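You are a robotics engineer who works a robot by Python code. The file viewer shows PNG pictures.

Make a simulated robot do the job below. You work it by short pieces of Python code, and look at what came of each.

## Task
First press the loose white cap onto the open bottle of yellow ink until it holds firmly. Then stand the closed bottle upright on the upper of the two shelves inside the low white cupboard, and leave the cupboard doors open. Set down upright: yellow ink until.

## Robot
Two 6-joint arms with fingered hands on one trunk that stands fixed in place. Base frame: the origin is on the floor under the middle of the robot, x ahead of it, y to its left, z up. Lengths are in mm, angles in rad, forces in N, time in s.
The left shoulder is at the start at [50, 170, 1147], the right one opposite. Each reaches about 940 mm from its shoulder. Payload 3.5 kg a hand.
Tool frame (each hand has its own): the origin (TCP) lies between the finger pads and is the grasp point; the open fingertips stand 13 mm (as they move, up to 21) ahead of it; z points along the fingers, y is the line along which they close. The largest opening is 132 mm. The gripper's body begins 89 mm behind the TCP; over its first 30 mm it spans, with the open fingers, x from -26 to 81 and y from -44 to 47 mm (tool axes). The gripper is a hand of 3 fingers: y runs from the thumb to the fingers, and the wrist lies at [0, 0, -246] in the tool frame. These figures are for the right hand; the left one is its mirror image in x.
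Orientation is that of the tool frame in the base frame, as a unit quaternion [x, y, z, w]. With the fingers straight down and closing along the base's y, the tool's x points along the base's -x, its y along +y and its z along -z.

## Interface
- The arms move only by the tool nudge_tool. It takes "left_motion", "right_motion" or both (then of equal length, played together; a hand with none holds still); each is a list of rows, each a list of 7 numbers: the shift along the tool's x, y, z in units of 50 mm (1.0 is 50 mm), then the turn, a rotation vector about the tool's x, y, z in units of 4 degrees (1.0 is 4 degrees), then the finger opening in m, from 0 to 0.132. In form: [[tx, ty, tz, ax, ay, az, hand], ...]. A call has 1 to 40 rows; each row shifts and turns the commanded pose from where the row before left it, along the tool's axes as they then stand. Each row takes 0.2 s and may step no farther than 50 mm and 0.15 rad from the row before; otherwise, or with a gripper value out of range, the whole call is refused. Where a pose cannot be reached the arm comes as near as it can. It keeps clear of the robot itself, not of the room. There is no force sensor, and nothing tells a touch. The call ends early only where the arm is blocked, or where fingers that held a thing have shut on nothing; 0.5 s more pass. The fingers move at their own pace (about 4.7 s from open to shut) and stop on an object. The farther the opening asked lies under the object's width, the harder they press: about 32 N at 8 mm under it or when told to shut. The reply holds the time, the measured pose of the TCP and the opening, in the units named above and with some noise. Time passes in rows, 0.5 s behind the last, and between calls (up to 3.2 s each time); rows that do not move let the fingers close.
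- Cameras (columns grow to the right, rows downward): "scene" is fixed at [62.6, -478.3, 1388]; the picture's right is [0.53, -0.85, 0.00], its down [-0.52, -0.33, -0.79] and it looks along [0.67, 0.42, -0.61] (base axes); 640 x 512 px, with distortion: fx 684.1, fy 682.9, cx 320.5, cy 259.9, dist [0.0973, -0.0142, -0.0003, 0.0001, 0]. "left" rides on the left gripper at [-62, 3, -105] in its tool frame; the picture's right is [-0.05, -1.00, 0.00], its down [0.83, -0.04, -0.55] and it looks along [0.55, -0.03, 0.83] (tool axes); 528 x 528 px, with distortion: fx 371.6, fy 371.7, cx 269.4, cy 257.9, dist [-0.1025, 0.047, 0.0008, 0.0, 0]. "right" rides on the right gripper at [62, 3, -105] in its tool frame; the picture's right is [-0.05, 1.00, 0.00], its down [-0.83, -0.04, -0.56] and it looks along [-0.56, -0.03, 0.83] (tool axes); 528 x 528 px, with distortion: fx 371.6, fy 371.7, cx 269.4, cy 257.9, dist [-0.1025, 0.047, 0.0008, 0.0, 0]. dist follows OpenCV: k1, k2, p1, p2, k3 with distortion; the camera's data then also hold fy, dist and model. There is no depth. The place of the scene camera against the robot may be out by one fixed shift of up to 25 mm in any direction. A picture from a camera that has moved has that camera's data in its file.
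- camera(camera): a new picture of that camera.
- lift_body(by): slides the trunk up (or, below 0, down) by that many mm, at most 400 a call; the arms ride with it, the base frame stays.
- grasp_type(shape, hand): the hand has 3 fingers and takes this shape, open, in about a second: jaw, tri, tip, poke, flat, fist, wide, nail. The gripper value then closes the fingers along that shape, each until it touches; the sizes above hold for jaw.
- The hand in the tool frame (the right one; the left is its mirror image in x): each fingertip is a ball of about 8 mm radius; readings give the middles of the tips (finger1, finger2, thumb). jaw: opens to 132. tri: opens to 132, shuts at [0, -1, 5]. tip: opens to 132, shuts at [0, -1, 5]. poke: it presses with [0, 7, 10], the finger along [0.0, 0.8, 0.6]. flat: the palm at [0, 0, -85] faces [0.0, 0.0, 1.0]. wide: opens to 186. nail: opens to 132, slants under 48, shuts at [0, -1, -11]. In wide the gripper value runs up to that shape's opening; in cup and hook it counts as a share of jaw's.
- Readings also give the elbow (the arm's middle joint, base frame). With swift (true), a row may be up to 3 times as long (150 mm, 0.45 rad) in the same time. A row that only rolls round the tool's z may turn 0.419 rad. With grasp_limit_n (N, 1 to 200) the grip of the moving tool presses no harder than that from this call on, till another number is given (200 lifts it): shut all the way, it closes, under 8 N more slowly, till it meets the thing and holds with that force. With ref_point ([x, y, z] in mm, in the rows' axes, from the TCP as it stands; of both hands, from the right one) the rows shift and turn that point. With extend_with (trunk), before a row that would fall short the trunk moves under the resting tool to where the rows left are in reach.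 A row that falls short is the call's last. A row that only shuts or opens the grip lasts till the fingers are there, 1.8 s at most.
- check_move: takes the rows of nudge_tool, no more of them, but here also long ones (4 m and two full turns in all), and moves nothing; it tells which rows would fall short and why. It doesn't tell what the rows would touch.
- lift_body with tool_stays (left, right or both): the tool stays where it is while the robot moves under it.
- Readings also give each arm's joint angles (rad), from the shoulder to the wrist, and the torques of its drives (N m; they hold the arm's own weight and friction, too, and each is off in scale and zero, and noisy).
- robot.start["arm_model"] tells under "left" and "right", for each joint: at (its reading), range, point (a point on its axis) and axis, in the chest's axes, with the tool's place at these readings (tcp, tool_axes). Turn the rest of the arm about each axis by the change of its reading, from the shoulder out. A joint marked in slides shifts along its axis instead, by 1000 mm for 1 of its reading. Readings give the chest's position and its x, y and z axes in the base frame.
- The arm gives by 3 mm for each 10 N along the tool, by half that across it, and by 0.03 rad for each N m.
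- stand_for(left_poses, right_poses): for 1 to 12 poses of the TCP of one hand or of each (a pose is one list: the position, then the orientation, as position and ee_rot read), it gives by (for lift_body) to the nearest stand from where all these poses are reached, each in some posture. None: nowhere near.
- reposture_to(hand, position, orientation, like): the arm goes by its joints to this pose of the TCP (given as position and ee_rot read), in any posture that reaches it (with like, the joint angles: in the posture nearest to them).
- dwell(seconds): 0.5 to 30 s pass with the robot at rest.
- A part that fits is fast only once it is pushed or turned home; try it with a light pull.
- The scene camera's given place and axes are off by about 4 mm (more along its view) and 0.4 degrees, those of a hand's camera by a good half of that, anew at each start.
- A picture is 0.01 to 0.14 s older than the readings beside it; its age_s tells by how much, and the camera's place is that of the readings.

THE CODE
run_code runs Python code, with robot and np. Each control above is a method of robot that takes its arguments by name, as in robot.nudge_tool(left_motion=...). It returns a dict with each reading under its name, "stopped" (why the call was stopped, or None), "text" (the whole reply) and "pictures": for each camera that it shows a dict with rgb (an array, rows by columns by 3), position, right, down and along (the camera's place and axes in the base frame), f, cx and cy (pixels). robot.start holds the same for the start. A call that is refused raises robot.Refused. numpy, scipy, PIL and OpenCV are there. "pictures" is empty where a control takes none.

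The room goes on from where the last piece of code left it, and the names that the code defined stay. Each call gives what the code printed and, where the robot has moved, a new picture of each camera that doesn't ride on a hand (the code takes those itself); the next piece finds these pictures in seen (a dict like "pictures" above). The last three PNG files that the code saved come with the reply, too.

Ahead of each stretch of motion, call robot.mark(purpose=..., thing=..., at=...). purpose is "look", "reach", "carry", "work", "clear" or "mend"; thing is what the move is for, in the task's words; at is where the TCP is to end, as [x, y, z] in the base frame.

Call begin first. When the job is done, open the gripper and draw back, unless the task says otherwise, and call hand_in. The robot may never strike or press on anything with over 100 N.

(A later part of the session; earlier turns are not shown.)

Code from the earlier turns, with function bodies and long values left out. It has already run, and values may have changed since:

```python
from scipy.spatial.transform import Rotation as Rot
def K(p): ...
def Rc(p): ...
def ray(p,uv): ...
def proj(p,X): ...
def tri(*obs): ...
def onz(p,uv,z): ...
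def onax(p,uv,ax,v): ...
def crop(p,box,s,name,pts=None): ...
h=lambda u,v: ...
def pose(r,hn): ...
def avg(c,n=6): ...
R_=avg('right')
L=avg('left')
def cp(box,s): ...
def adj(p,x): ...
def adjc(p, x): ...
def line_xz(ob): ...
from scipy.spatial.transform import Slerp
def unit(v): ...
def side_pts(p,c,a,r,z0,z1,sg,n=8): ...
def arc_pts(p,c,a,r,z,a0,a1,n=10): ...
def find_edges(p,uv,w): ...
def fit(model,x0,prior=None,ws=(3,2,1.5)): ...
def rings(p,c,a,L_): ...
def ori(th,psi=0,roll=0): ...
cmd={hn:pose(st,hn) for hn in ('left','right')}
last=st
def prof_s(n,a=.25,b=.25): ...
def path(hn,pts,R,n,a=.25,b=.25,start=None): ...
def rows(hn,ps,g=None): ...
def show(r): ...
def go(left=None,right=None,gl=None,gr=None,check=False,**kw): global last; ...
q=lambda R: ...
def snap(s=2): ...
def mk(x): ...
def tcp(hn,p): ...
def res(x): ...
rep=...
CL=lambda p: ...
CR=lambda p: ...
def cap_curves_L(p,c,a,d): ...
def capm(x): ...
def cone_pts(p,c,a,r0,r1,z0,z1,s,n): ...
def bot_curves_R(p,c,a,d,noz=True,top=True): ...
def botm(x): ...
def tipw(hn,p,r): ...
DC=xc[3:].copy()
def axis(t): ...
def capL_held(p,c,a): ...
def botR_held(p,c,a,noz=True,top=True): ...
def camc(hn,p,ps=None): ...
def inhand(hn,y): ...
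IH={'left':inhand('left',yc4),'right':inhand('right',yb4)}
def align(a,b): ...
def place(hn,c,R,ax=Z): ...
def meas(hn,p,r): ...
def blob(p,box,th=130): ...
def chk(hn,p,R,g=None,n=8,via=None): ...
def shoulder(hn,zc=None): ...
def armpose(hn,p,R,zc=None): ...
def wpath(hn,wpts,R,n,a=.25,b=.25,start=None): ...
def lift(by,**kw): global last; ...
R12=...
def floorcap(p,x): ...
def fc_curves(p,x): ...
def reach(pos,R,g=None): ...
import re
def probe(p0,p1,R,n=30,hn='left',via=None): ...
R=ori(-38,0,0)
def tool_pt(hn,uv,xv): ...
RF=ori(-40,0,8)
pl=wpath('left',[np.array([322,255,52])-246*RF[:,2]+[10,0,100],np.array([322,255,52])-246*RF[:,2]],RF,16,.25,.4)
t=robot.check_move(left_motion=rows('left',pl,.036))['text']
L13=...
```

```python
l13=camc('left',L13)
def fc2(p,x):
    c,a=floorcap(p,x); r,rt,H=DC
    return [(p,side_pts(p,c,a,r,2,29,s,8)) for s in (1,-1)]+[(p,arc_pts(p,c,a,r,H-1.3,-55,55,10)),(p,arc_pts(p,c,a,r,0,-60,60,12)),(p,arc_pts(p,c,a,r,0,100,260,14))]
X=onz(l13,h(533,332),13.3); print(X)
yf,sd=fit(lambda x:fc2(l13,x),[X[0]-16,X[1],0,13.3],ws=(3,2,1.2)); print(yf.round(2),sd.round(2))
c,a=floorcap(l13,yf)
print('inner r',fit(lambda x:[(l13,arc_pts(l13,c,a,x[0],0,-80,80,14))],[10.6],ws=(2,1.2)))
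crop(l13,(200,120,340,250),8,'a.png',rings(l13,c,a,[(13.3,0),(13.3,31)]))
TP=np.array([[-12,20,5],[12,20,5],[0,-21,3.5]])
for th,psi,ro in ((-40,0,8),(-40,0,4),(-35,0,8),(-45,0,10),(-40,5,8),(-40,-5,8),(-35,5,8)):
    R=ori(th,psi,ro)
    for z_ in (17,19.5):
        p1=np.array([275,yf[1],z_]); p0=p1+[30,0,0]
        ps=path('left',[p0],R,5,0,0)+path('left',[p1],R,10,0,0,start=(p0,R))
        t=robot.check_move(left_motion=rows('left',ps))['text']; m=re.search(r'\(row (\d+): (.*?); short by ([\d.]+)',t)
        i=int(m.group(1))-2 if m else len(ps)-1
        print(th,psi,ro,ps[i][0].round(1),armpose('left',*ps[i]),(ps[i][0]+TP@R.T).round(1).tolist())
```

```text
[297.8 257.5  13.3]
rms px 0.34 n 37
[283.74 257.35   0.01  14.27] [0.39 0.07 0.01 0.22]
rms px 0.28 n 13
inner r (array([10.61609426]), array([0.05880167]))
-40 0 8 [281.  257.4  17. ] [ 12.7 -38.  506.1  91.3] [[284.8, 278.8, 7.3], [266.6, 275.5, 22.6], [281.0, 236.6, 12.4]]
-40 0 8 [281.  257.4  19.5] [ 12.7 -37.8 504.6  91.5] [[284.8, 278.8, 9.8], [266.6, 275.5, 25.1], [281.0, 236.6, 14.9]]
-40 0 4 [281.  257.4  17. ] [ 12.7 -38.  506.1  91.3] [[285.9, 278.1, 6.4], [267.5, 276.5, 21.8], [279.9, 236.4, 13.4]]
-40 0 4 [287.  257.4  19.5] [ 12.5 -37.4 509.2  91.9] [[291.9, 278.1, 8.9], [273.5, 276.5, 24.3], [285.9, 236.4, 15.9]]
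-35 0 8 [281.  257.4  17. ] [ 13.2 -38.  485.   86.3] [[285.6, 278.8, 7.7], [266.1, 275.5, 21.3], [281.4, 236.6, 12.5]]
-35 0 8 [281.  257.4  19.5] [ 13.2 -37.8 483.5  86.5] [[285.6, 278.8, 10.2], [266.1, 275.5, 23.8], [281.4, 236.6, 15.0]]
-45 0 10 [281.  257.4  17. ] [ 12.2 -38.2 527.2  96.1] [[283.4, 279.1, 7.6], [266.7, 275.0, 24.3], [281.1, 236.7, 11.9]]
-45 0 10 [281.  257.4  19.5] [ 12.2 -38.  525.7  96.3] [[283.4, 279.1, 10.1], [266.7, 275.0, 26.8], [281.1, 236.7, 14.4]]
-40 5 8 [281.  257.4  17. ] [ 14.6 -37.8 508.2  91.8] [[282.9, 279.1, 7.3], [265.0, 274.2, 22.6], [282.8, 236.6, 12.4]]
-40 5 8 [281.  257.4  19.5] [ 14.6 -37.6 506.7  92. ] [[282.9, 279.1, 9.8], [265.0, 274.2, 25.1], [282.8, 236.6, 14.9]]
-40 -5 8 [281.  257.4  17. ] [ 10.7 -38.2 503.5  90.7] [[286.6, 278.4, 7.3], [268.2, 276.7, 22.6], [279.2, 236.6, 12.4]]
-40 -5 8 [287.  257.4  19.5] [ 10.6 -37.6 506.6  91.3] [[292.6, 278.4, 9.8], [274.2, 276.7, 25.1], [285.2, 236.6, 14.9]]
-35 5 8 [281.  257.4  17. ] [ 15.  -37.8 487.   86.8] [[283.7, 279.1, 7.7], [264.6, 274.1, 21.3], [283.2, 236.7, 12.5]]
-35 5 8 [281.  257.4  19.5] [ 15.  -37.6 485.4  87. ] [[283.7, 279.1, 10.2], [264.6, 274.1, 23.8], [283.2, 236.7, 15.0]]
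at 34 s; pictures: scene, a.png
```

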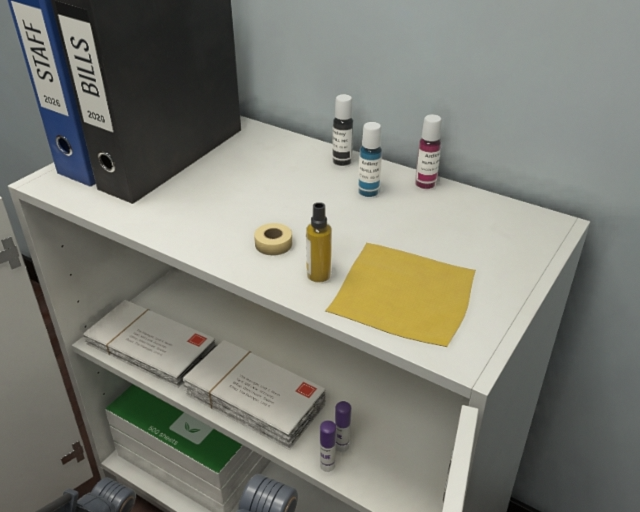

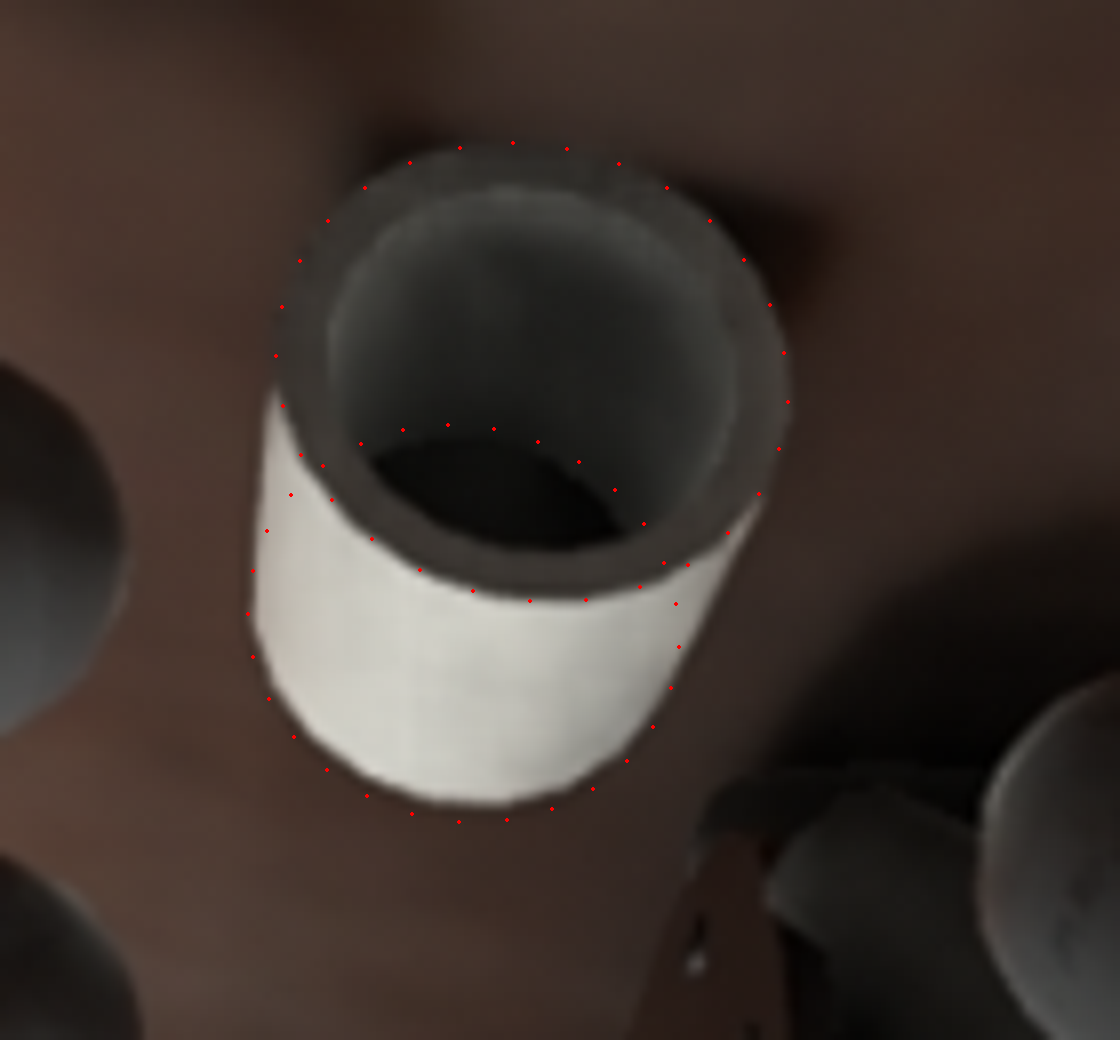

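```python
RF=ori(-35,0,8); gf=np.array([288,257,19.2])
pl=path('left',[gf+[16,0,6],gf],RF,7,.3,.5)
t=robot.check_move(left_motion=rows('left',pl))['text']; print(t)
if t.startswith('every'):
    robot.mark(purpose='mend',thing='loose white cap on the floor',at=gf.round().tolist())
    r=go(pl); r14=r
    L14=avg('left'); rep(L14,R12); l14=camc('left',L14)
    c,a=floorcap(l14,yf); crop(l14,(0,0,528,528),2,'left.png',rings(l14,c,a,[(13.3,0),(13.3,31)]))
```

```text
every row is in reach
left fingertips at the last pose, as now bent (base frame): [[292.0, 283.0, 10.0], [273.0, 279.0, 24.0], [289.0, 229.0, 13.0]]
t 35.4 stopped None chest [-0.4, 0.7, 516.1]
left [288.8 255.8  18.9] err [ 0.8 -1.2 -0.3] rot err [-0.31 -0.01  0.16] w 36.4 
   tips [[-12.1, 25.6, 4.8], [12.1, 25.5, 4.6], [-0.5, -26.9, 3.9]] 
   q [0.223, 0.923, 0.0, 0.068, -0.124, -1.52, 1.531] tau [-0.52, 8.28, 1.36, -18.85, -0.08, -0.35, 0.13]
right [ 488.9 -109.5  273.2] err [-1.1  0.5  1.2] rot err [-0.11 -0.34 -0.11] w 61.4 
   tips [[11.9, 38.0, 6.2], [-12.1, 39.6, 4.2], [-0.1, -40.0, 4.1]] 
   q [-0.136, 1.58, 0.0, 0.021, -0.002, -1.574, -1.433] tau [0.94, 13.0, 0.47, 1.65, 0.37, -0.09, 0.06]
left cam-derived [287.2 256.6  18.9] [-0.8 -0.4 -0.3] [-0.16 -0.04  0.16]
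right cam-derived [ 489.1 -110.8  272.5] [-0.9 -0.8  0.5] [-0.17 -0.23 -0.13]
at 35 s; pictures: scene, left.png
```

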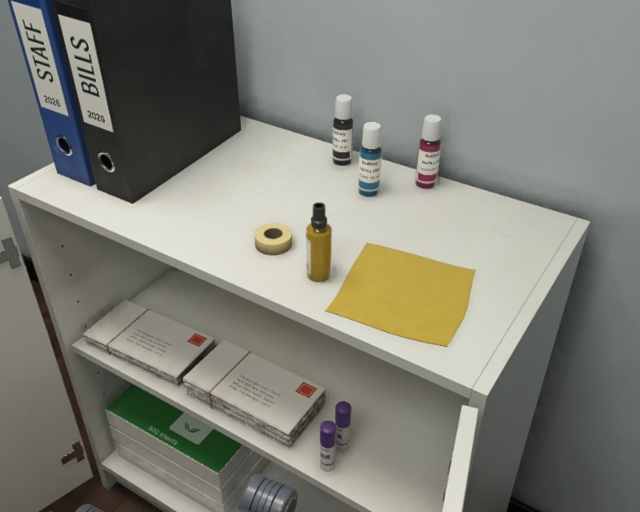

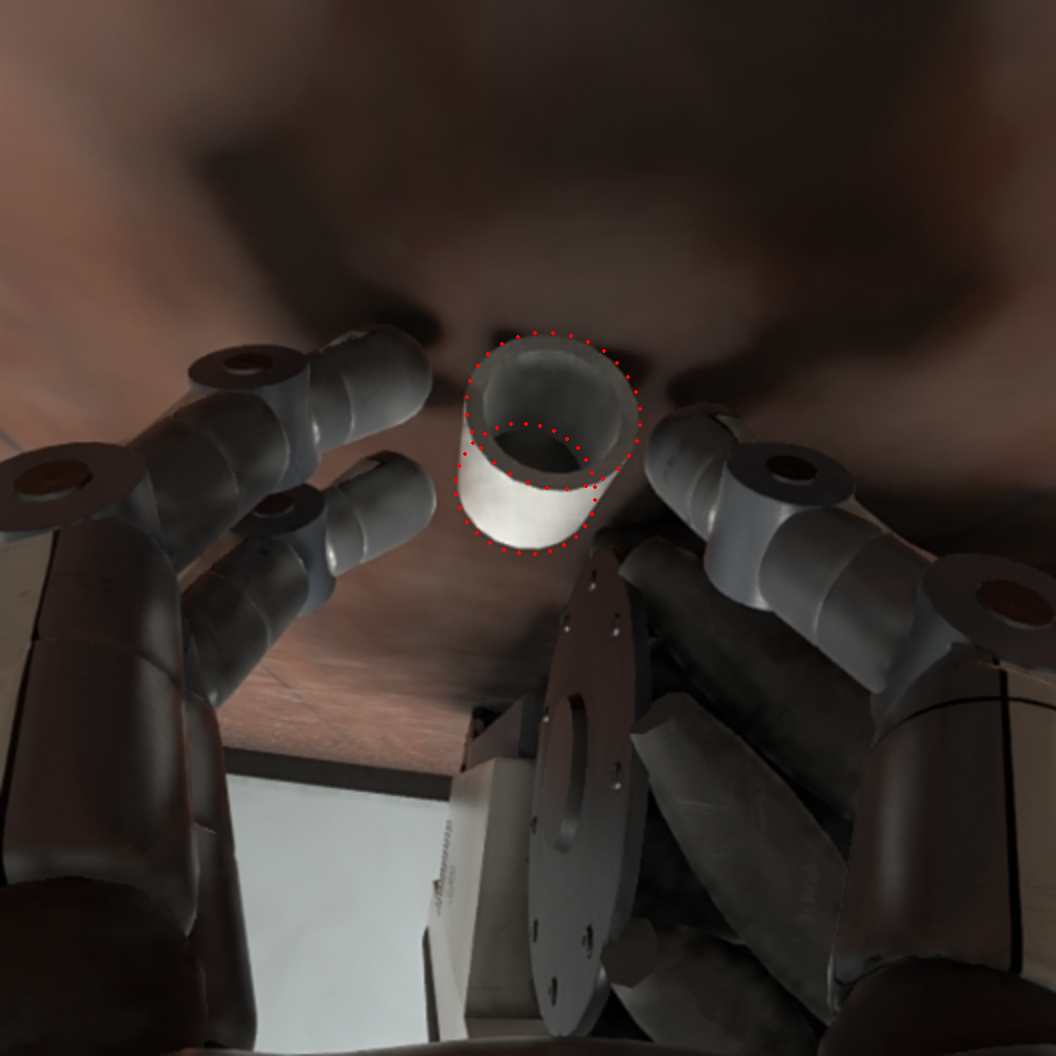

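```python
r=go([cmd['left']],gl=0.0,grasp_limit_n=5); r15=r
L15=avg('left'); l15=camc('left',L15)
c,a=floorcap(l15,yf); crop(l15,(130,120,420,330),4,'left.png',rings(l15,c,a,[(13.3,0),(13.3,31)]))
print(r['text'])
```

```text
t 36.9 stopped None chest [-0.4, 0.7, 516.1]
left [288.8 255.7  19.4] err [ 0.8 -1.3  0.2] rot err [-0.19 -0.14  0.11] w 21.9 
   tips [[-12.7, 19.2, 4.6], [12.6, 17.5, 5.1], [-0.1, -20.3, 4.2]] 
   q [0.223, 0.923, 0.0, 0.068, -0.126, -1.522, 1.534] tau [-0.08, 8.11, 1.37, -16.56, 0.31, -0.09, 0.04]
right [ 488.8 -109.5  273.2] err [-1.2  0.5  1.2] rot err [-0.11 -0.34 -0.11] w 61.4 
   tips [[11.9, 38.0, 6.2], [-12.1, 39.6, 4.2], [-0.1, -40.0, 4.1]] 
   q [-0.136, 1.58, 0.0, 0.021, -0.002, -1.574, -1.433] tau [0.48, 13.11, 0.27, 1.51, 0.41, -0.18, 0.08]
clock: 36.9
left_position: [288.8, 255.7, 19.4]
left_ee_rot: [-0.067, 0.952, 0.019, -0.299]
left_width: 21.9
left_shape: jaw
left_fingertips: [[-12.7, 19.2, 4.6], [12.6, 17.5, 5.1], [-0.1, -20.3, 4.2]]
left_joint angles: [0.223, 0.923, 0.0, 0.068, -0.126, -1.522, 1.534]
left_joint torques: [-0.08, 8.11, 1.37, -16.56, 0.31, -0.09, 0.04]
left_elbow: [352.3, 237.9, 282.8]
right_position: [488.8, -109.5, 273.2]
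right_ee_rot: [0.001, 1.0, -0.001, 0.003]
right_width: 61.4
right_shape: jaw
right_fingertips: [[11.9, 38.0, 6.2], [-12.1, 39.6, 4.2], [-0.1, -40.0, 4.1]]
right_joint angles: [-0.136, 1.58, 0.0, 0.021, -0.002, -1.574, -1.433]
right_joint torques: [0.48, 13.11, 0.27, 1.51, 0.41, -0.18, 0.08]
right_elbow: [386.9, -123.7, 520.8]
left joints allow a turn about the tool's z of: [0.0, -0.873]
trunk travel left (down, up): [0.0, 710.0]
chest position: [-0.4, 0.7, 516.1]
chest axes: [[1.0, 0.0, -0.0006], [0.0, 1.0, -0.0001], [0.0006, 0.0001, 1.0]]
at 37 s; pictures: scene, left.png
```

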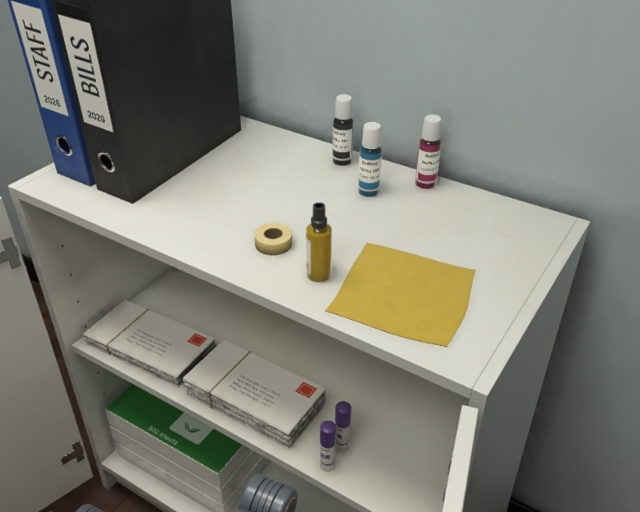

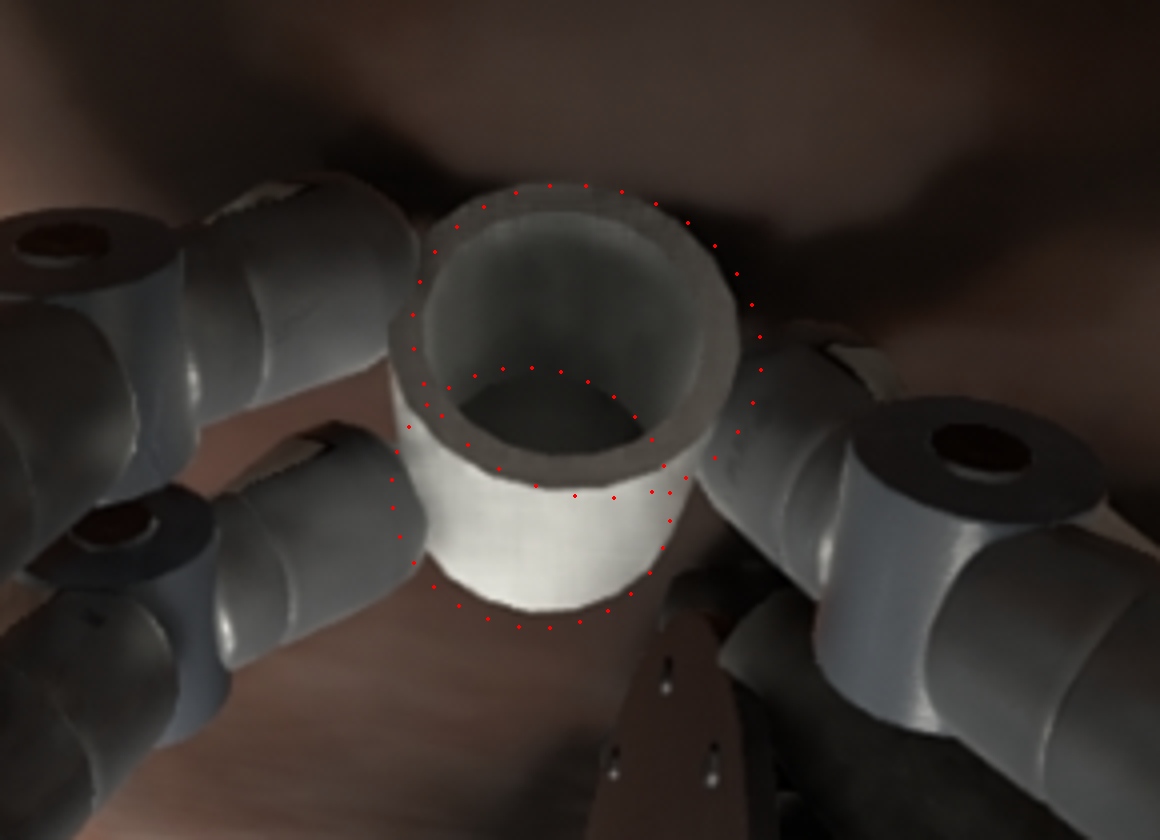

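```python
def ik(hn,p,R,zc=None):
    yaw,pit,Ln,_=armpose(hn,p,R,zc)
    A=Rot.from_euler('ZY',[yaw,-pit],degrees=True).as_matrix()
    e=Rot.from_matrix(A.T@R@ori(90).T).as_euler('XYX')
    q5,q6,q7=(-e[0],-e[1],np.pi/2-e[2]) if hn=='left' else (e[0],-e[1],e[2]-np.pi/2)
    q7=(q7+np.pi)%(2*np.pi)-np.pi
    return np.array([yaw,pit,Ln,q5,q6,q7]).round(2)
print(ik('left',*cmd['left']),last['left_joint angles'])
def cap_mouth(p,c,a):
    r,rt,H=DC
    return [(p,arc_pts(p,c,a,r,H-3.5,-35,35,10)),(p,arc_pts(p,c,a,r,0,-60,60,12)),(p,arc_pts(p,c,a,r,0,130,250,12)),(p,arc_pts(p,c,a,10.6,0,-80,80,14))]
def hax(t): return -unit([1,t[0],t[1]])
y,sd=fit(lambda x:cap_mouth(l15,x[:3],hax(x[3:])),[yf[0]+16,yf[1]+1.8,13.8,.06,0],ws=(3,2,1.2)); print(y.round(2),sd.round(2))
a_,b_=cmd['left']; IH['left']=(b_.T@(y[:3]-a_),b_.T@hax(y[3:]))
crop(l15,(130,120,420,330),4,'a.png',rings(l15,y[:3],hax(y[3:]),[(13.3,0),(13.3,28.5)]))
RG=Rot.from_euler('z',-90-np.degrees(y[3]),degrees=True).as_matrix()@RF
g2=np.array([462,200,19.2+10])
p1=path('left',[gf+[10,0,4],gf+[60,0,12]],RF,5,.7,0)
pl=p1+path('left',[[420,257,31],g2],RG,17,0.0,.35,start=p1[-1])
# ease the turn in
s=prof_s(17,.25,.35); Rs=Slerp([0,1],Rot.from_matrix([RF,RG]))(np.clip(s,0,1)).as_matrix()
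pl=p1+[(p,Q) for (p,_),Q in zip(pl[5:],Rs)]
print(np.array([np.r_[p.round(),(p-246*Q[:,2]).round(),ik('left',p,Q)] for p,Q in pl]))
t=robot.check_move(left_motion=rows('left',pl))['text']; print(t)
```

```text
[ 12.9  -37.3  489.    -0.13  -1.52   1.53] [0.223, 0.923, 0.0, 0.068, -0.126, -1.522, 1.534]
rms px 0.29 n 46
[298.15 259.35  13.29   0.11   0.02] [0.21 0.05 0.11 0.01 0.  ]
[[291.   257.    20.   432.   257.   222.    12.8  -37.1  490.4   -0.13  -1.52   1.53]
 [298.   257.    22.   439.   257.   224.    12.6  -36.3  495.3   -0.13  -1.54   1.53]
 [311.   257.    25.   452.   257.   226.    12.2  -35.2  504.    -0.12  -1.56   1.54]
 [330.   257.    28.   471.   257.   230.    11.7  -33.8  516.9   -0.12  -1.58   1.54]
 [348.   257.    31.   489.   257.   233.    11.2  -32.4  530.3   -0.11  -1.61   1.55]
 [357.   257.    31.   499.   254.   233.    10.7  -31.9  537.8   -0.12  -1.61   1.54]
 [367.   256.    31.   508.   247.   233.     9.5  -31.5  544.3   -0.13  -1.62   1.51]
 [376.   255.    31.   516.   234.   233.     7.8  -31.2  549.5   -0.16  -1.62   1.47]
 [386.   253.    31.   522.   216.   232.     5.5  -31.   552.8   -0.2   -1.61   1.4 ]
 [395.   250.    31.   524.   194.   232.     2.9  -30.9  553.7   -0.26  -1.59   1.32]
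 [403.   247.    31.   524.   173.   232.     0.4  -31.   553.    -0.31  -1.57   1.24]
 [412.   243.    31.   521.   153.   232.    -2.   -31.2  550.9   -0.36  -1.54   1.16]
 [420.   238.    30.   516.   134.   232.    -4.4  -31.4  547.3   -0.4   -1.5    1.09]
 [428.   233.    30.   508.   117.   232.    -6.6  -31.7  542.4   -0.45  -1.46   1.01]
 [436.   228.    30.   499.   101.   232.    -8.7  -32.2  536.3   -0.5   -1.41   0.93]
 [443.   221.    30.   487.    87.   231.   -10.7  -32.7  529.    -0.54  -1.36   0.86]
 [449.   215.    30.   476.    77.   231.   -12.4  -33.3  521.4   -0.58  -1.31   0.79]
 [454.   210.    30.   466.    69.   231.   -13.6  -33.8  514.7   -0.61  -1.26   0.73]
 [458.   206.    29.   458.    65.   231.   -14.5  -34.2  509.2   -0.63  -1.22   0.69]
 [460.   203.    29.   452.    62.   231.   -15.1  -34.5  505.2   -0.65  -1.19   0.66]
 [462.   201.    29.   448.    60.   231.   -15.4  -34.7  502.7   -0.66  -1.18   0.64]
 [462.   200.    29.   447.    60.   231.   -15.5  -34.8  501.9   -0.66  -1.17   0.64]]
every row is in reach
left fingertips at the last pose, as now bent (base frame): [[482.0, 192.0, 20.0], [480.0, 212.0, 33.0], [443.0, 201.0, 24.0]]
at 37 s; pictures: scene, a.png
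```

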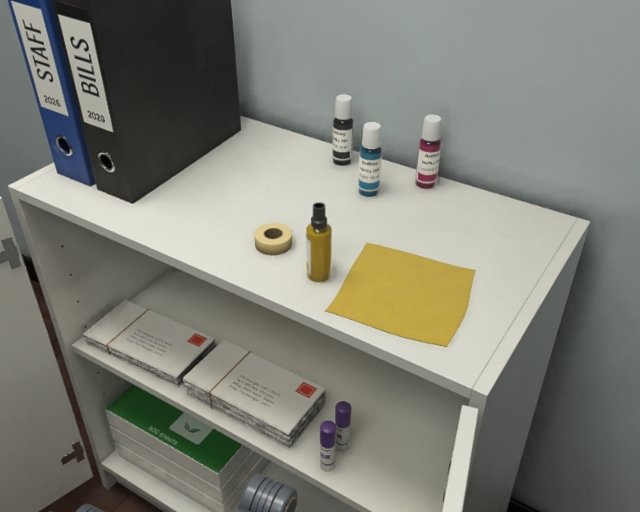

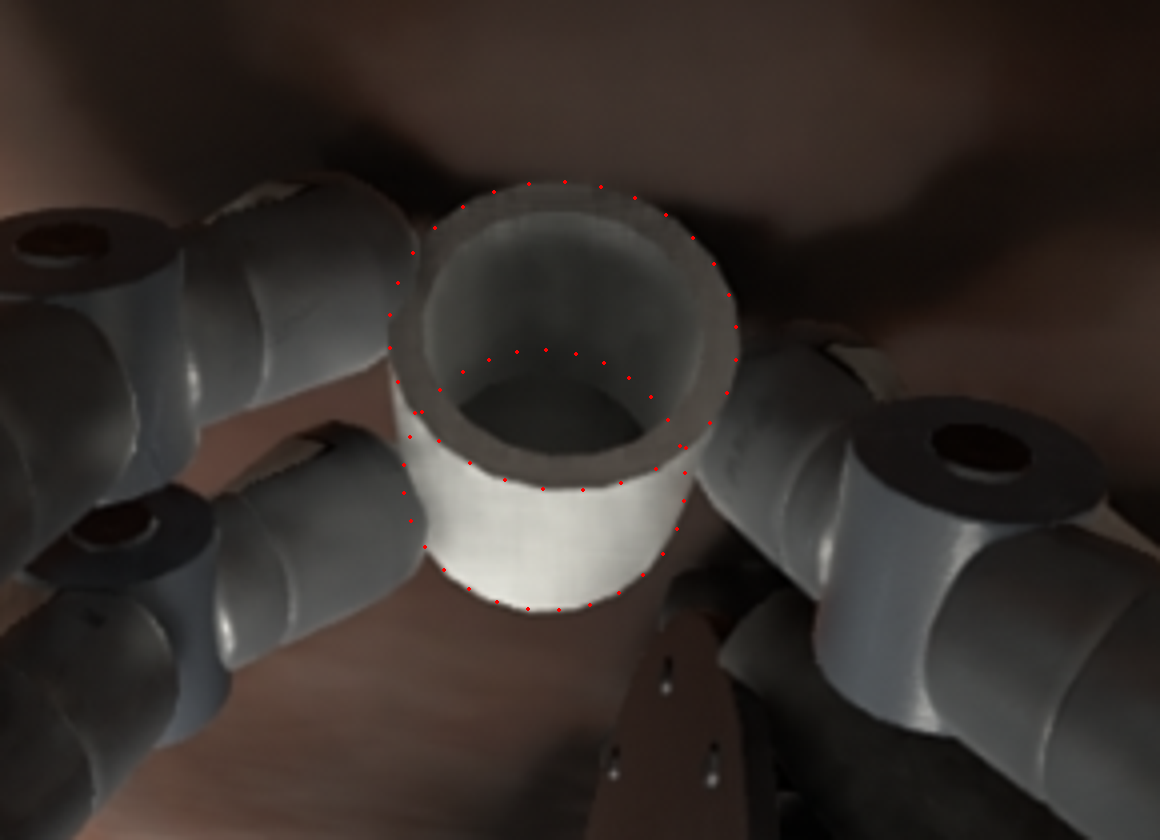

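```python
robot.mark(purpose='mend',thing='loose white cap out onto the open floor',at=g2.round().tolist())
r=go(pl); r16=r
L16=avg('left'); l16=camc('left',L16); rep(L16,R12)
a_,b_=cmd['left']; c=a_+b_@IH['left'][0]; a=b_@IH['left'][1]
crop(l16,(0,0,528,528),2,'left.png',rings(l16,c,a,[(13.3,0),(13.3,28.5)]))
```

```text
t 41.6 stopped None chest [-0.3, 0.6, 516.1]
left [462.6 199.7  29.9] err [ 0.6 -0.3  0.7] rot err [-0.02 -0.05  0.16] w 22.7 
   tips [[-12.7, 19.2, 4.6], [12.6, 17.5, 5.1], [-0.1, -20.3, 4.2]] 
   q [-0.272, 0.967, 0.0, 0.082, -0.658, -1.175, 0.635] tau [-0.13, 9.75, 1.31, -17.57, -0.68, -0.04, 0.08]
right [ 489.6 -109.9  272.9] err [-0.4  0.1  0.9] rot err [-0.11 -0.23 -0.11] w 61.4 
   tips [[11.9, 38.0, 6.2], [-12.1, 39.6, 4.2], [-0.1, -40.0, 4.1]] 
   q [-0.136, 1.58, 0.0, 0.021, -0.002, -1.574, -1.433] tau [0.92, 12.71, 0.29, 1.9, 0.34, -0.1, 0.08]
left cam-derived [462.7 200.   29.2] [ 0.7  0.  -0. ] [-0.06 -0.03  0.11]
right cam-derived [ 489.1 -110.8  272.5] [-0.9 -0.8  0.5] [-0.17 -0.23 -0.13]
at 42 s; pictures: scene, left.png
```

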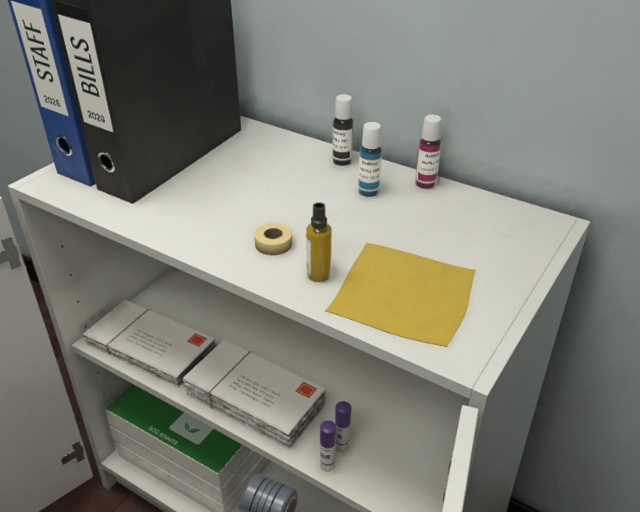

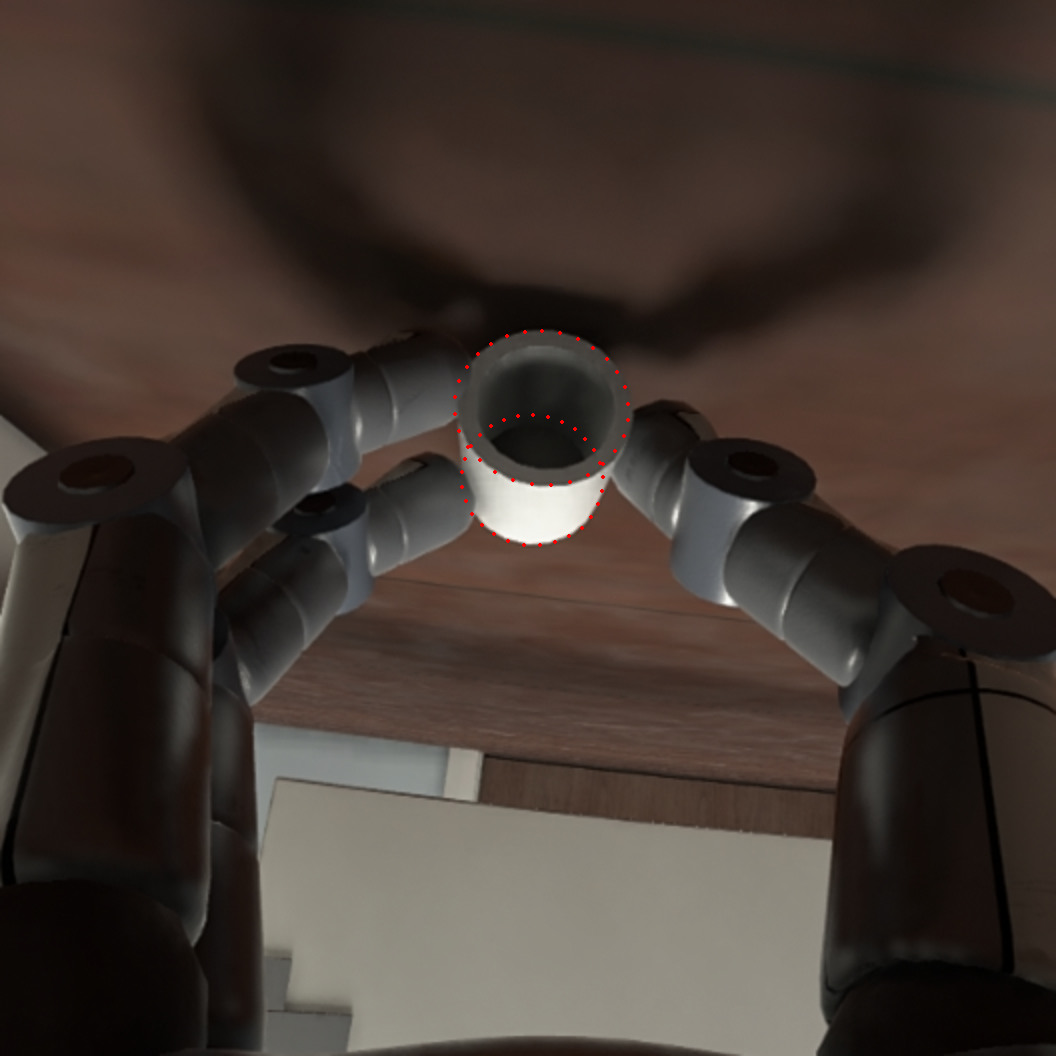

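```python
robot.mark(purpose='mend',thing='loose white cap (lay down and grip from the closed end)',at=[462,200,19])
go(path('left',[[462,200,19.3]],None,4,.3,.6))
go([cmd['left']],gl=.042)
L17=avg('left',4); l17=camc('left',L17)
a_,b_=cmd['left']; c=a_+b_@IH['left'][0]; a=b_@IH['left'][1]
def yax(t): return unit([t[0],1,t[1]])
y,sd=fit(lambda x:cap_mouth(l17,x[:3],yax(x[3:])),[*c,a[0],0],ws=(4,2,1.2)); print(c.round(1),a.round(3),y.round(2),sd.round(2))
crop(l17,(130,120,420,330),4,'a.png',rings(l17,y[:3],yax(y[3:]),[(13.3,0),(13.3,28.5)]))
```

```text
t 43.3 stopped None chest [-0.4, 0.5, 516.1]
left [462.2 199.7  19.6] err [ 0.2 -0.3  0.3] rot err [-0.02  0.    0.  ] w 22.8 
   tips [[-12.7, 19.2, 4.6], [12.6, 17.5, 5.1], [-0.1, -20.3, 4.2]] 
   q [-0.274, 0.951, 0.0, 0.087, -0.661, -1.162, 0.648] tau [0.93, 8.84, 1.35, -16.33, -0.49, -0.02, 0.09]
right [ 489.6 -110.   272.9] err [-0.4  0.   0.9] rot err [-0.11 -0.34 -0.11] w 61.4 
   tips [[11.9, 38.0, 6.2], [-12.1, 39.6, 4.2], [-0.1, -40.0, 4.1]] 
   q [-0.136, 1.578, 0.0, 0.021, -0.002, -1.574, -1.433] tau [1.26, 12.3, 0.63, 2.2, 0.39, -0.07, 0.09]
t 44.8 stopped None chest [-0.3, 0.6, 516.1]
left [462.8 198.6  18.3] err [ 0.8 -1.4 -1. ] rot err [-0.02  0.    0.  ] w 43.9 
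   tips [[-12.0, 33.0, 5.1], [11.6, 29.4, 5.3], [0.0, -30.0, 4.2]] 
   q [-0.272, 0.951, 0.0, 0.087, -0.663, -1.162, 0.646] tau [0.04, 10.06, 1.37, -18.19, -0.5, -0.14, 0.1]
right [ 489.6 -109.9  273. ] err [-0.4  0.1  1. ] rot err [-0.11 -0.23 -0.11] w 61.4 
   tips [[11.9, 38.0, 6.2], [-12.1, 39.6, 4.2], [-0.1, -40.0, 4.1]] 
   q [-0.136, 1.58, 0.0, 0.021, -0.002, -1.574, -1.433] tau [1.06, 13.16, 0.33, 1.84, 0.38, -0.12, 0.08]
rms px 0.21 n 18
[463.3 189.7  13.4] [ 0.     1.    -0.018] [463.79 191.78  12.86  -0.09   0.  ] [0.08 0.41 0.21 0.01 0.  ]
at 45 s; pictures: scene, a.png
```

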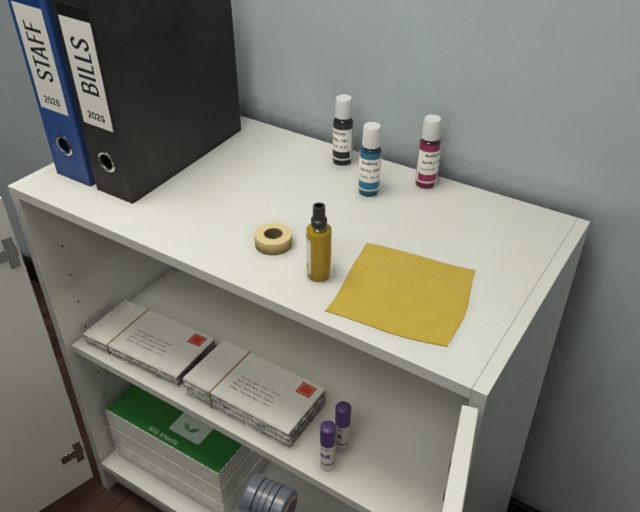

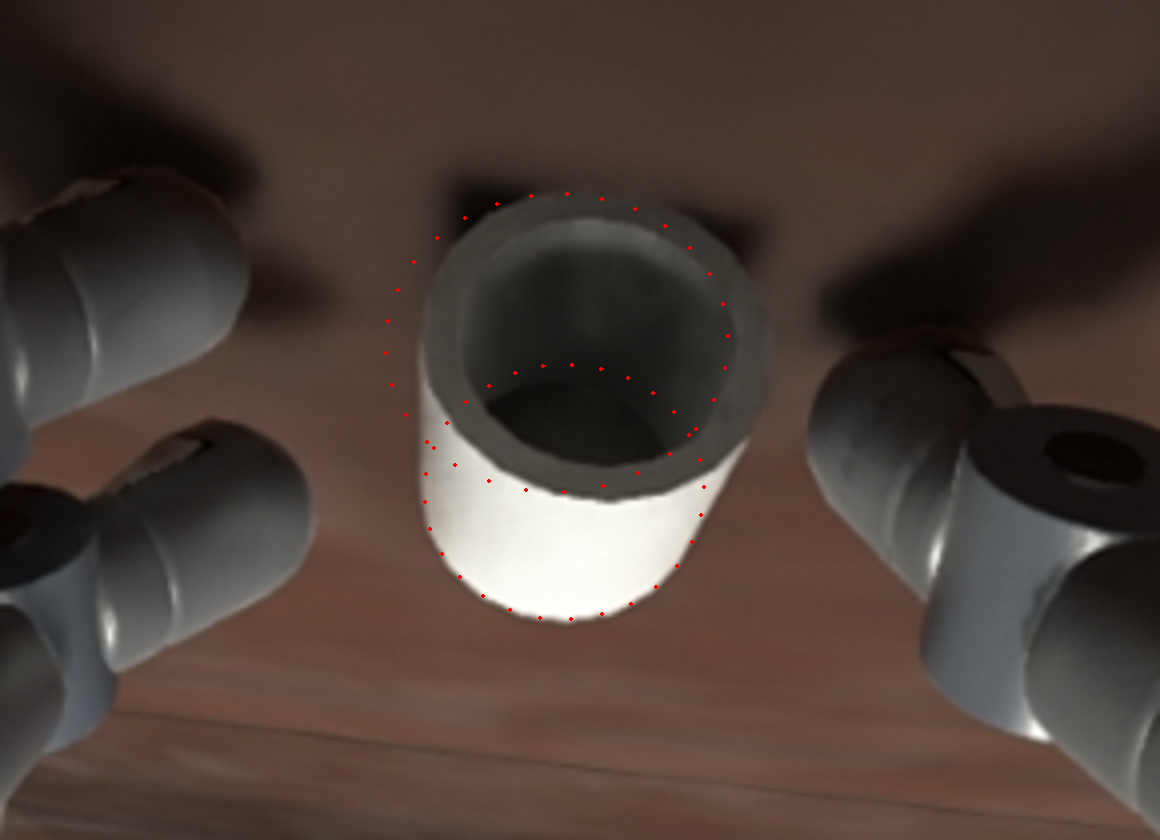

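```python
y,sd=fit(lambda x:cap_mouth(l17,x[:3],yax(x[3:])),[460.7,190,13.3,0,0],ws=(3,2,1.2)); print(y.round(2),sd.round(2))
cm_=y[:3].copy(); am=unit([y[3],1,0]); psi=np.degrees(np.arctan2(-am[1],-am[0]))
RH=ori(28,psi,0); g3=cm_+15.3*am-4.6*RH[:,2]; g3[2]=19.0
pl=path('left',[(g3+cmd['left'][0])/2+[0,0,14],g3],RH,13,.3,.3)
print(np.array([np.r_[p.round(1),(p-246*Q[:,2]).round(),ik('left',p,Q)] for p,Q in pl]))
t=robot.check_move(left_motion=rows('left',pl))['text']; print(t)
if t.startswith('every') and abs(y[3])<.1:
    robot.mark(purpose='mend',thing='loose white cap (grip from the closed end)',at=g3.round().tolist())
    r18=go(pl,gl=.038)
    L18=avg('left'); l18=camc('left',L18); a_,b_=cmd['left']
    crop(l18,(130,120,420,330),4,'a.png',np.vstack([rings(l18,cm_,am,[(13.3,0),(13.3,28.5)]),proj(l18,a_+np.array(r18['left_fingertips'])@b_.T)]))
```

```text
rms px 0.31 n 42
[460.53 189.22  14.06   0.04  -0.01] [0.04 0.24 0.11 0.01 0.  ]
[[462.   200.1   19.5  447.    63.   223.   -15.1  -35.5  505.6   -0.65  -1.15   0.63]
 [462.   200.2   20.2  447.    73.   230.   -13.8  -35.1  499.9   -0.61  -1.12   0.59]
 [461.9  200.5   21.3  448.    90.   240.   -11.4  -34.3  491.4   -0.54  -1.08   0.51]
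 [461.9  201.    22.8  449.   114.   253.    -7.9  -33.3  482.    -0.43  -1.03   0.39]
 [461.8  201.6   24.4  451.   143.   263.    -3.8  -32.3  475.1   -0.29  -1.     0.23]
 [461.7  202.6   25.9  452.   173.   270.     0.5  -31.6  472.3   -0.14  -0.99   0.07]
 [461.5  204.2   25.7  455.   205.   272.     4.9  -31.2  474.5    0.    -1.    -0.1 ]
 [461.4  205.1   24.2  457.   235.   268.     9.1  -31.1  481.4    0.14  -1.03  -0.25]
 [461.4  205.7   22.5  460.   265.   261.    13.   -31.3  492.2    0.27  -1.09  -0.38]
 [461.3  206.2   21.   462.   290.   252.    16.3  -31.7  504.8    0.37  -1.15  -0.49]
 [461.3  206.5   19.9  464.   308.   244.    18.5  -32.   515.2    0.43  -1.2   -0.55]
 [461.2  206.6   19.2  466.   319.   238.    19.7  -32.3  522.1    0.46  -1.23  -0.59]
 [461.2  206.7   19.   466.   322.   236.    20.1  -32.4  524.4    0.48  -1.24  -0.6 ]]
every row is in reach
left fingertips at the last pose, as now bent (base frame): [[494.0, 191.0, 20.0], [491.0, 213.0, 9.0], [432.0, 205.0, 15.0]]
t 47.8 stopped None chest [-0.4, 0.7, 516.2]
left [462.7 206.   19.2] err [ 1.5 -0.7  0.2] rot err [ 0.   -0.2   0.21] w 37.9 
   tips [[-12.6, 27.1, 5.1], [11.7, 26.1, 4.7], [-0.1, -27.8, 4.4]] 
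   q [0.349, 1.009, 0.0, 0.103, 0.478, -1.243, -0.597] tau [0.18, 9.92, 1.33, -14.25, -0.02, 0.17, 0.17]
right [ 489.6 -109.9  273. ] err [-0.4  0.1  1. ] rot err [-0.11 -0.34 -0.11] w 61.4 
   tips [[11.9, 38.0, 6.2], [-12.1, 39.6, 4.2], [-0.1, -40.0, 4.1]] 
   q [-0.136, 1.578, 0.0, 0.021, -0.002, -1.574, -1.433] tau [0.49, 12.3, 0.17, 2.26, 0.42, -0.15, -0.01]
at 48 s; pictures: scene, a.png
```

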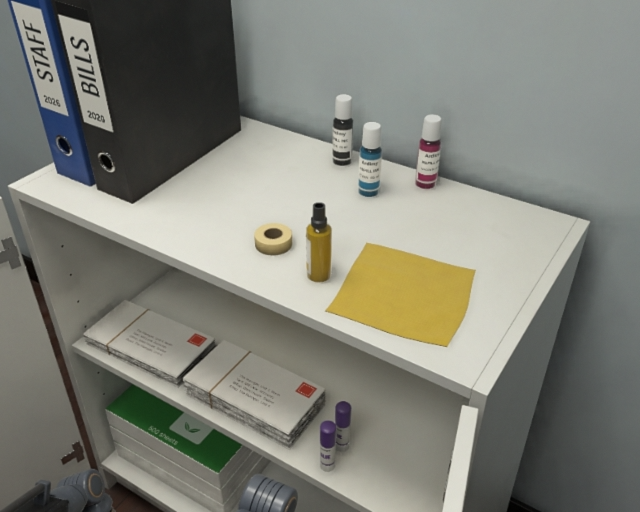

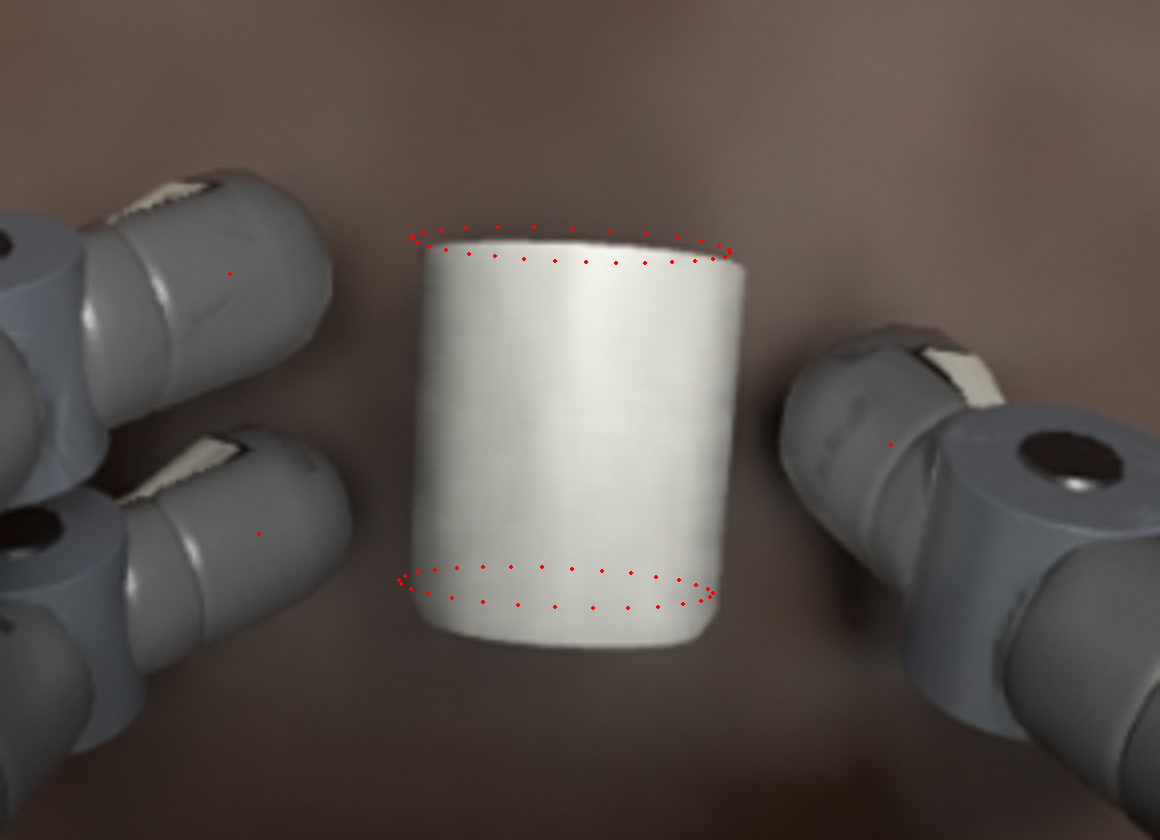

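```python
def cap_side(p,c,a,held=False):
    r,rt,H=DC
    sd_=[(p,side_pts(p,c,a,r,1,26,s,12)) for s in (1,-1)] if not held else [(p,side_pts(p,c,a,r,1,8,-1,6)),(p,side_pts(p,c,a,r,21,26,-1,5)),(p,side_pts(p,c,a,r,12,19,1,6))]
    return sd_+[(p,arc_pts(p,c,a,r,0,-70,45,14)),(p,arc_pts(p,c,a,rt,H,-60,60,14))]
y,sd=fit(lambda x:cap_side(l18,x[:3],yax([x[3],0])),[cm_[0]-1,cm_[1]+1,13.3,am[0]],ws=(3,2,1.2)); print(y.round(2),sd.round(2)); y18=y
am=yax([y[3],0]); g4=y[:3]+15.8*am-4.6*RH[:,2]; g4[2]=19.0; print(g4-g3)
if np.linalg.norm(g4-g3)<4:
    robot.mark(purpose='mend',thing='loose white cap (grip from the closed end)',at=g4.round().tolist())
    go([(g4,RH)])
    r19=go([cmd['left']],gl=0.0,grasp_limit_n=5)
    L19=avg('left'); l19=camc('left',L19)
    crop(l19,(130,120,420,330),4,'a.png',rings(l19,y[:3],am,[(13.3,0),(DC[1],DC[2])]))
```

```text
rms px 0.31 n 38
[459.15 190.14  12.08   0.06] [0.06 0.05 0.33 0.  ]
[-1.00279728  1.40199212  0.        ]
t 48.4 stopped None chest [-0.4, 0.7, 516.2]
left [460.8 205.4  19.8] err [ 0.6 -2.7  0.8] rot err [-0.08 -0.27  0.23] w 37.9 
   tips [[-12.6, 27.1, 5.1], [11.9, 26.6, 5.3], [-0.1, -27.8, 4.4]] 
   q [0.351, 1.009, 0.0, 0.101, 0.478, -1.243, -0.602] tau [1.56, 9.81, 1.41, -12.65, -0.43, 0.37, 0.14]
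right [ 489.5 -109.9  273. ] err [-0.5  0.1  1. ] rot err [-0.11 -0.34 -0.11] w 61.4 
   tips [[11.9, 38.0, 6.2], [-12.1, 39.6, 4.2], [-0.1, -40.0, 4.1]] 
   q [-0.136, 1.578, 0.0, 0.021, -0.002, -1.574, -1.433] tau [0.59, 12.87, 0.41, 1.49, 0.39, -0.08, 0.08]
t 49.8 stopped None chest [-0.4, 0.7, 516.1]
left [462.4 205.9  20.1] err [ 2.2 -2.2  1.1] rot err [-0.1  -0.29  0.15] w 23.5 
   tips [[-12.6, 19.1, 4.1], [12.1, 22.0, 5.0], [-0.7, -19.0, 4.2]] 
   q [0.353, 1.009, 0.0, 0.103, 0.478, -1.241, -0.602] tau [0.48, 8.39, 1.31, -15.39, -0.31, -0.28, 0.17]
right [ 489.6 -109.9  273. ] err [-0.4  0.1  1. ] rot err [-0.11 -0.34 -0.11] w 61.4 
   tips [[11.9, 38.0, 6.2], [-12.1, 39.6, 4.2], [-0.1, -40.0, 4.1]] 
   q [-0.136, 1.58, 0.0, 0.021, -0.002, -1.574, -1.433] tau [1.19, 12.96, 0.2, 1.74, 0.41, -0.21, 0.09]
at 50 s; pictures: scene, a.png
```

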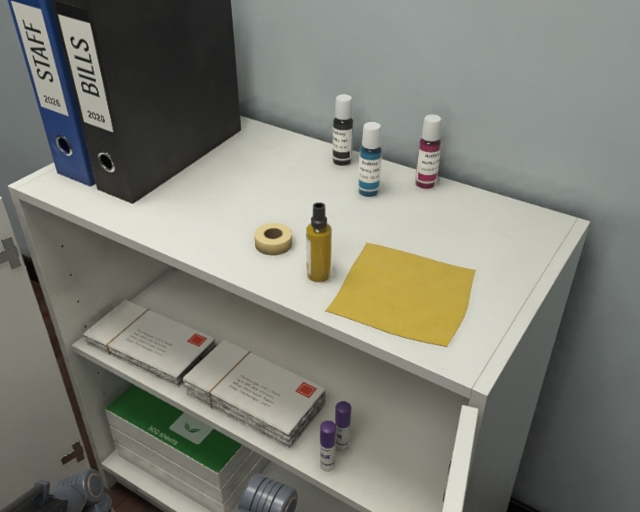

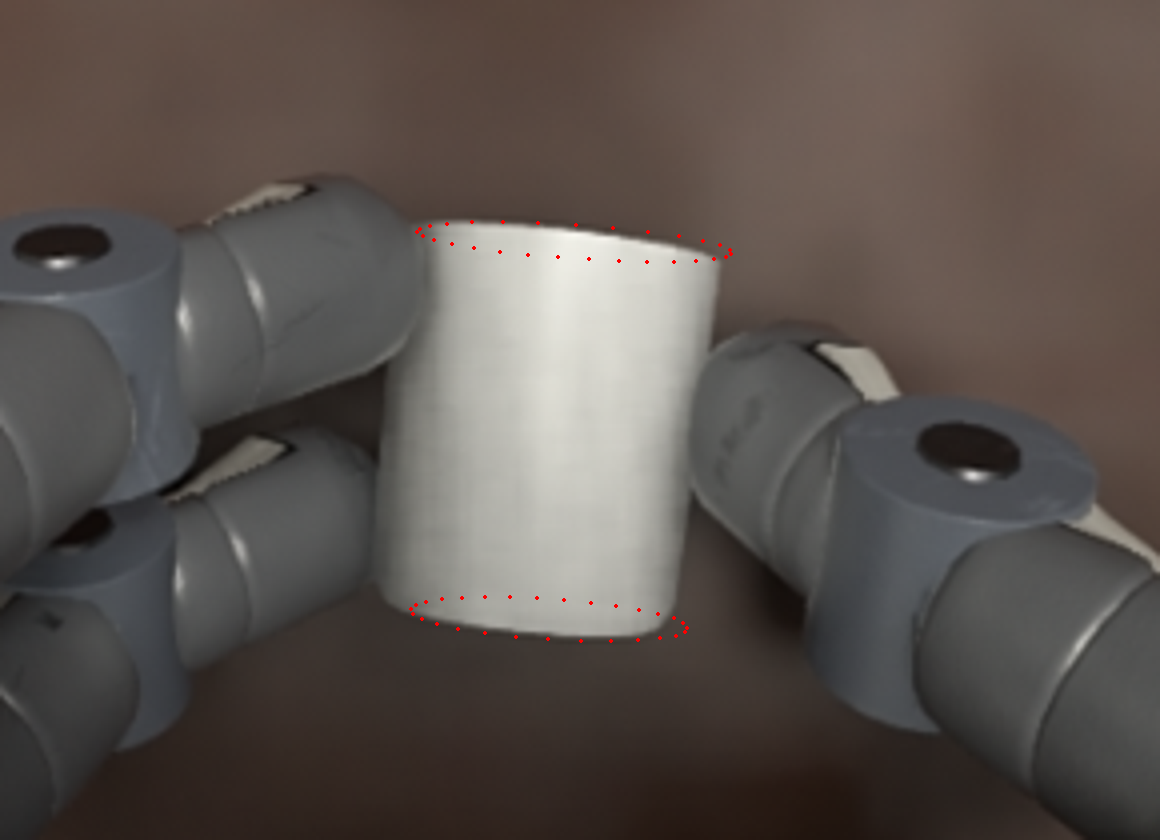

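```python
robot.mark(purpose='carry',thing='loose white cap',at=[460,208,420])
r20=go(path('left',[g4+[0,0,22]],None,5,.5,.3))
L20=avg('left'); l20=camc('left',L20)
def fitcapL(p,c,a,ws=(3,2,1.2)):
    e1=unit(np.cross(a,p['along'])); e2=np.cross(a,e1); A=lambda t:unit(a+t[0]*e1+t[1]*e2)
    y,sd=fit(lambda x:cap_side(p,x[:3],A(x[3:]),True),[*c,0,0],prior=lambda x:[x[4]/.05],ws=ws); print((y[:3]-c).round(2),np.degrees(y[3:]).round(1),sd.round(2)); return y[:3],A(y[3:])
c,a=fitcapL(camc('left',L19),y18[:3]+[1.2,0,22.5],yax([.11,0]))
c,a=fitcapL(l20,c,a); print(c,a)
crop(l20,(130,120,420,330),4,'a.png',rings(l20,c,a,[(13.3,0),(DC[1],DC[2])]))
```

```text
t 51.1 stopped None chest [-0.3, 0.7, 516.1]
left [460.2 206.7  40.5] err [-0.  -1.4 -0.5] rot err [0.11 0.06 0.23] w 21.6 
   tips [[-12.6, 19.1, 4.1], [11.8, 21.6, 4.7], [-0.7, -19.0, 4.2]] 
   q [0.351, 1.044, 0.0, 0.091, 0.469, -1.274, -0.581] tau [0.09, 10.75, 1.31, -15.3, 0.5, -0.17, 0.1]
right [ 489.6 -109.9  273. ] err [-0.4  0.1  1. ] rot err [-0.11 -0.23 -0.11] w 61.4 
   tips [[11.9, 38.0, 6.2], [-12.1, 39.6, 4.2], [-0.1, -40.0, 4.1]] 
   q [-0.136, 1.58, 0.0, 0.021, -0.002, -1.574, -1.433] tau [0.91, 12.73, 0.88, 1.59, 0.38, -0.15, 0.07]
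rms px 0.33 n 41
[-0.49 -0.08 -3.15] [-0.1 -0.7] [0.08 0.1  0.34 0.   0.01]
rms px 0.28 n 40
[-0.4  -0.17 -0.97] [0.2 1. ] [0.09 0.1  0.32 0.   0.01]
[459.45508689 189.89997485  30.46277909] [0.10846979 0.99407949 0.00634586]
at 51 s; pictures: scene, a.png
```

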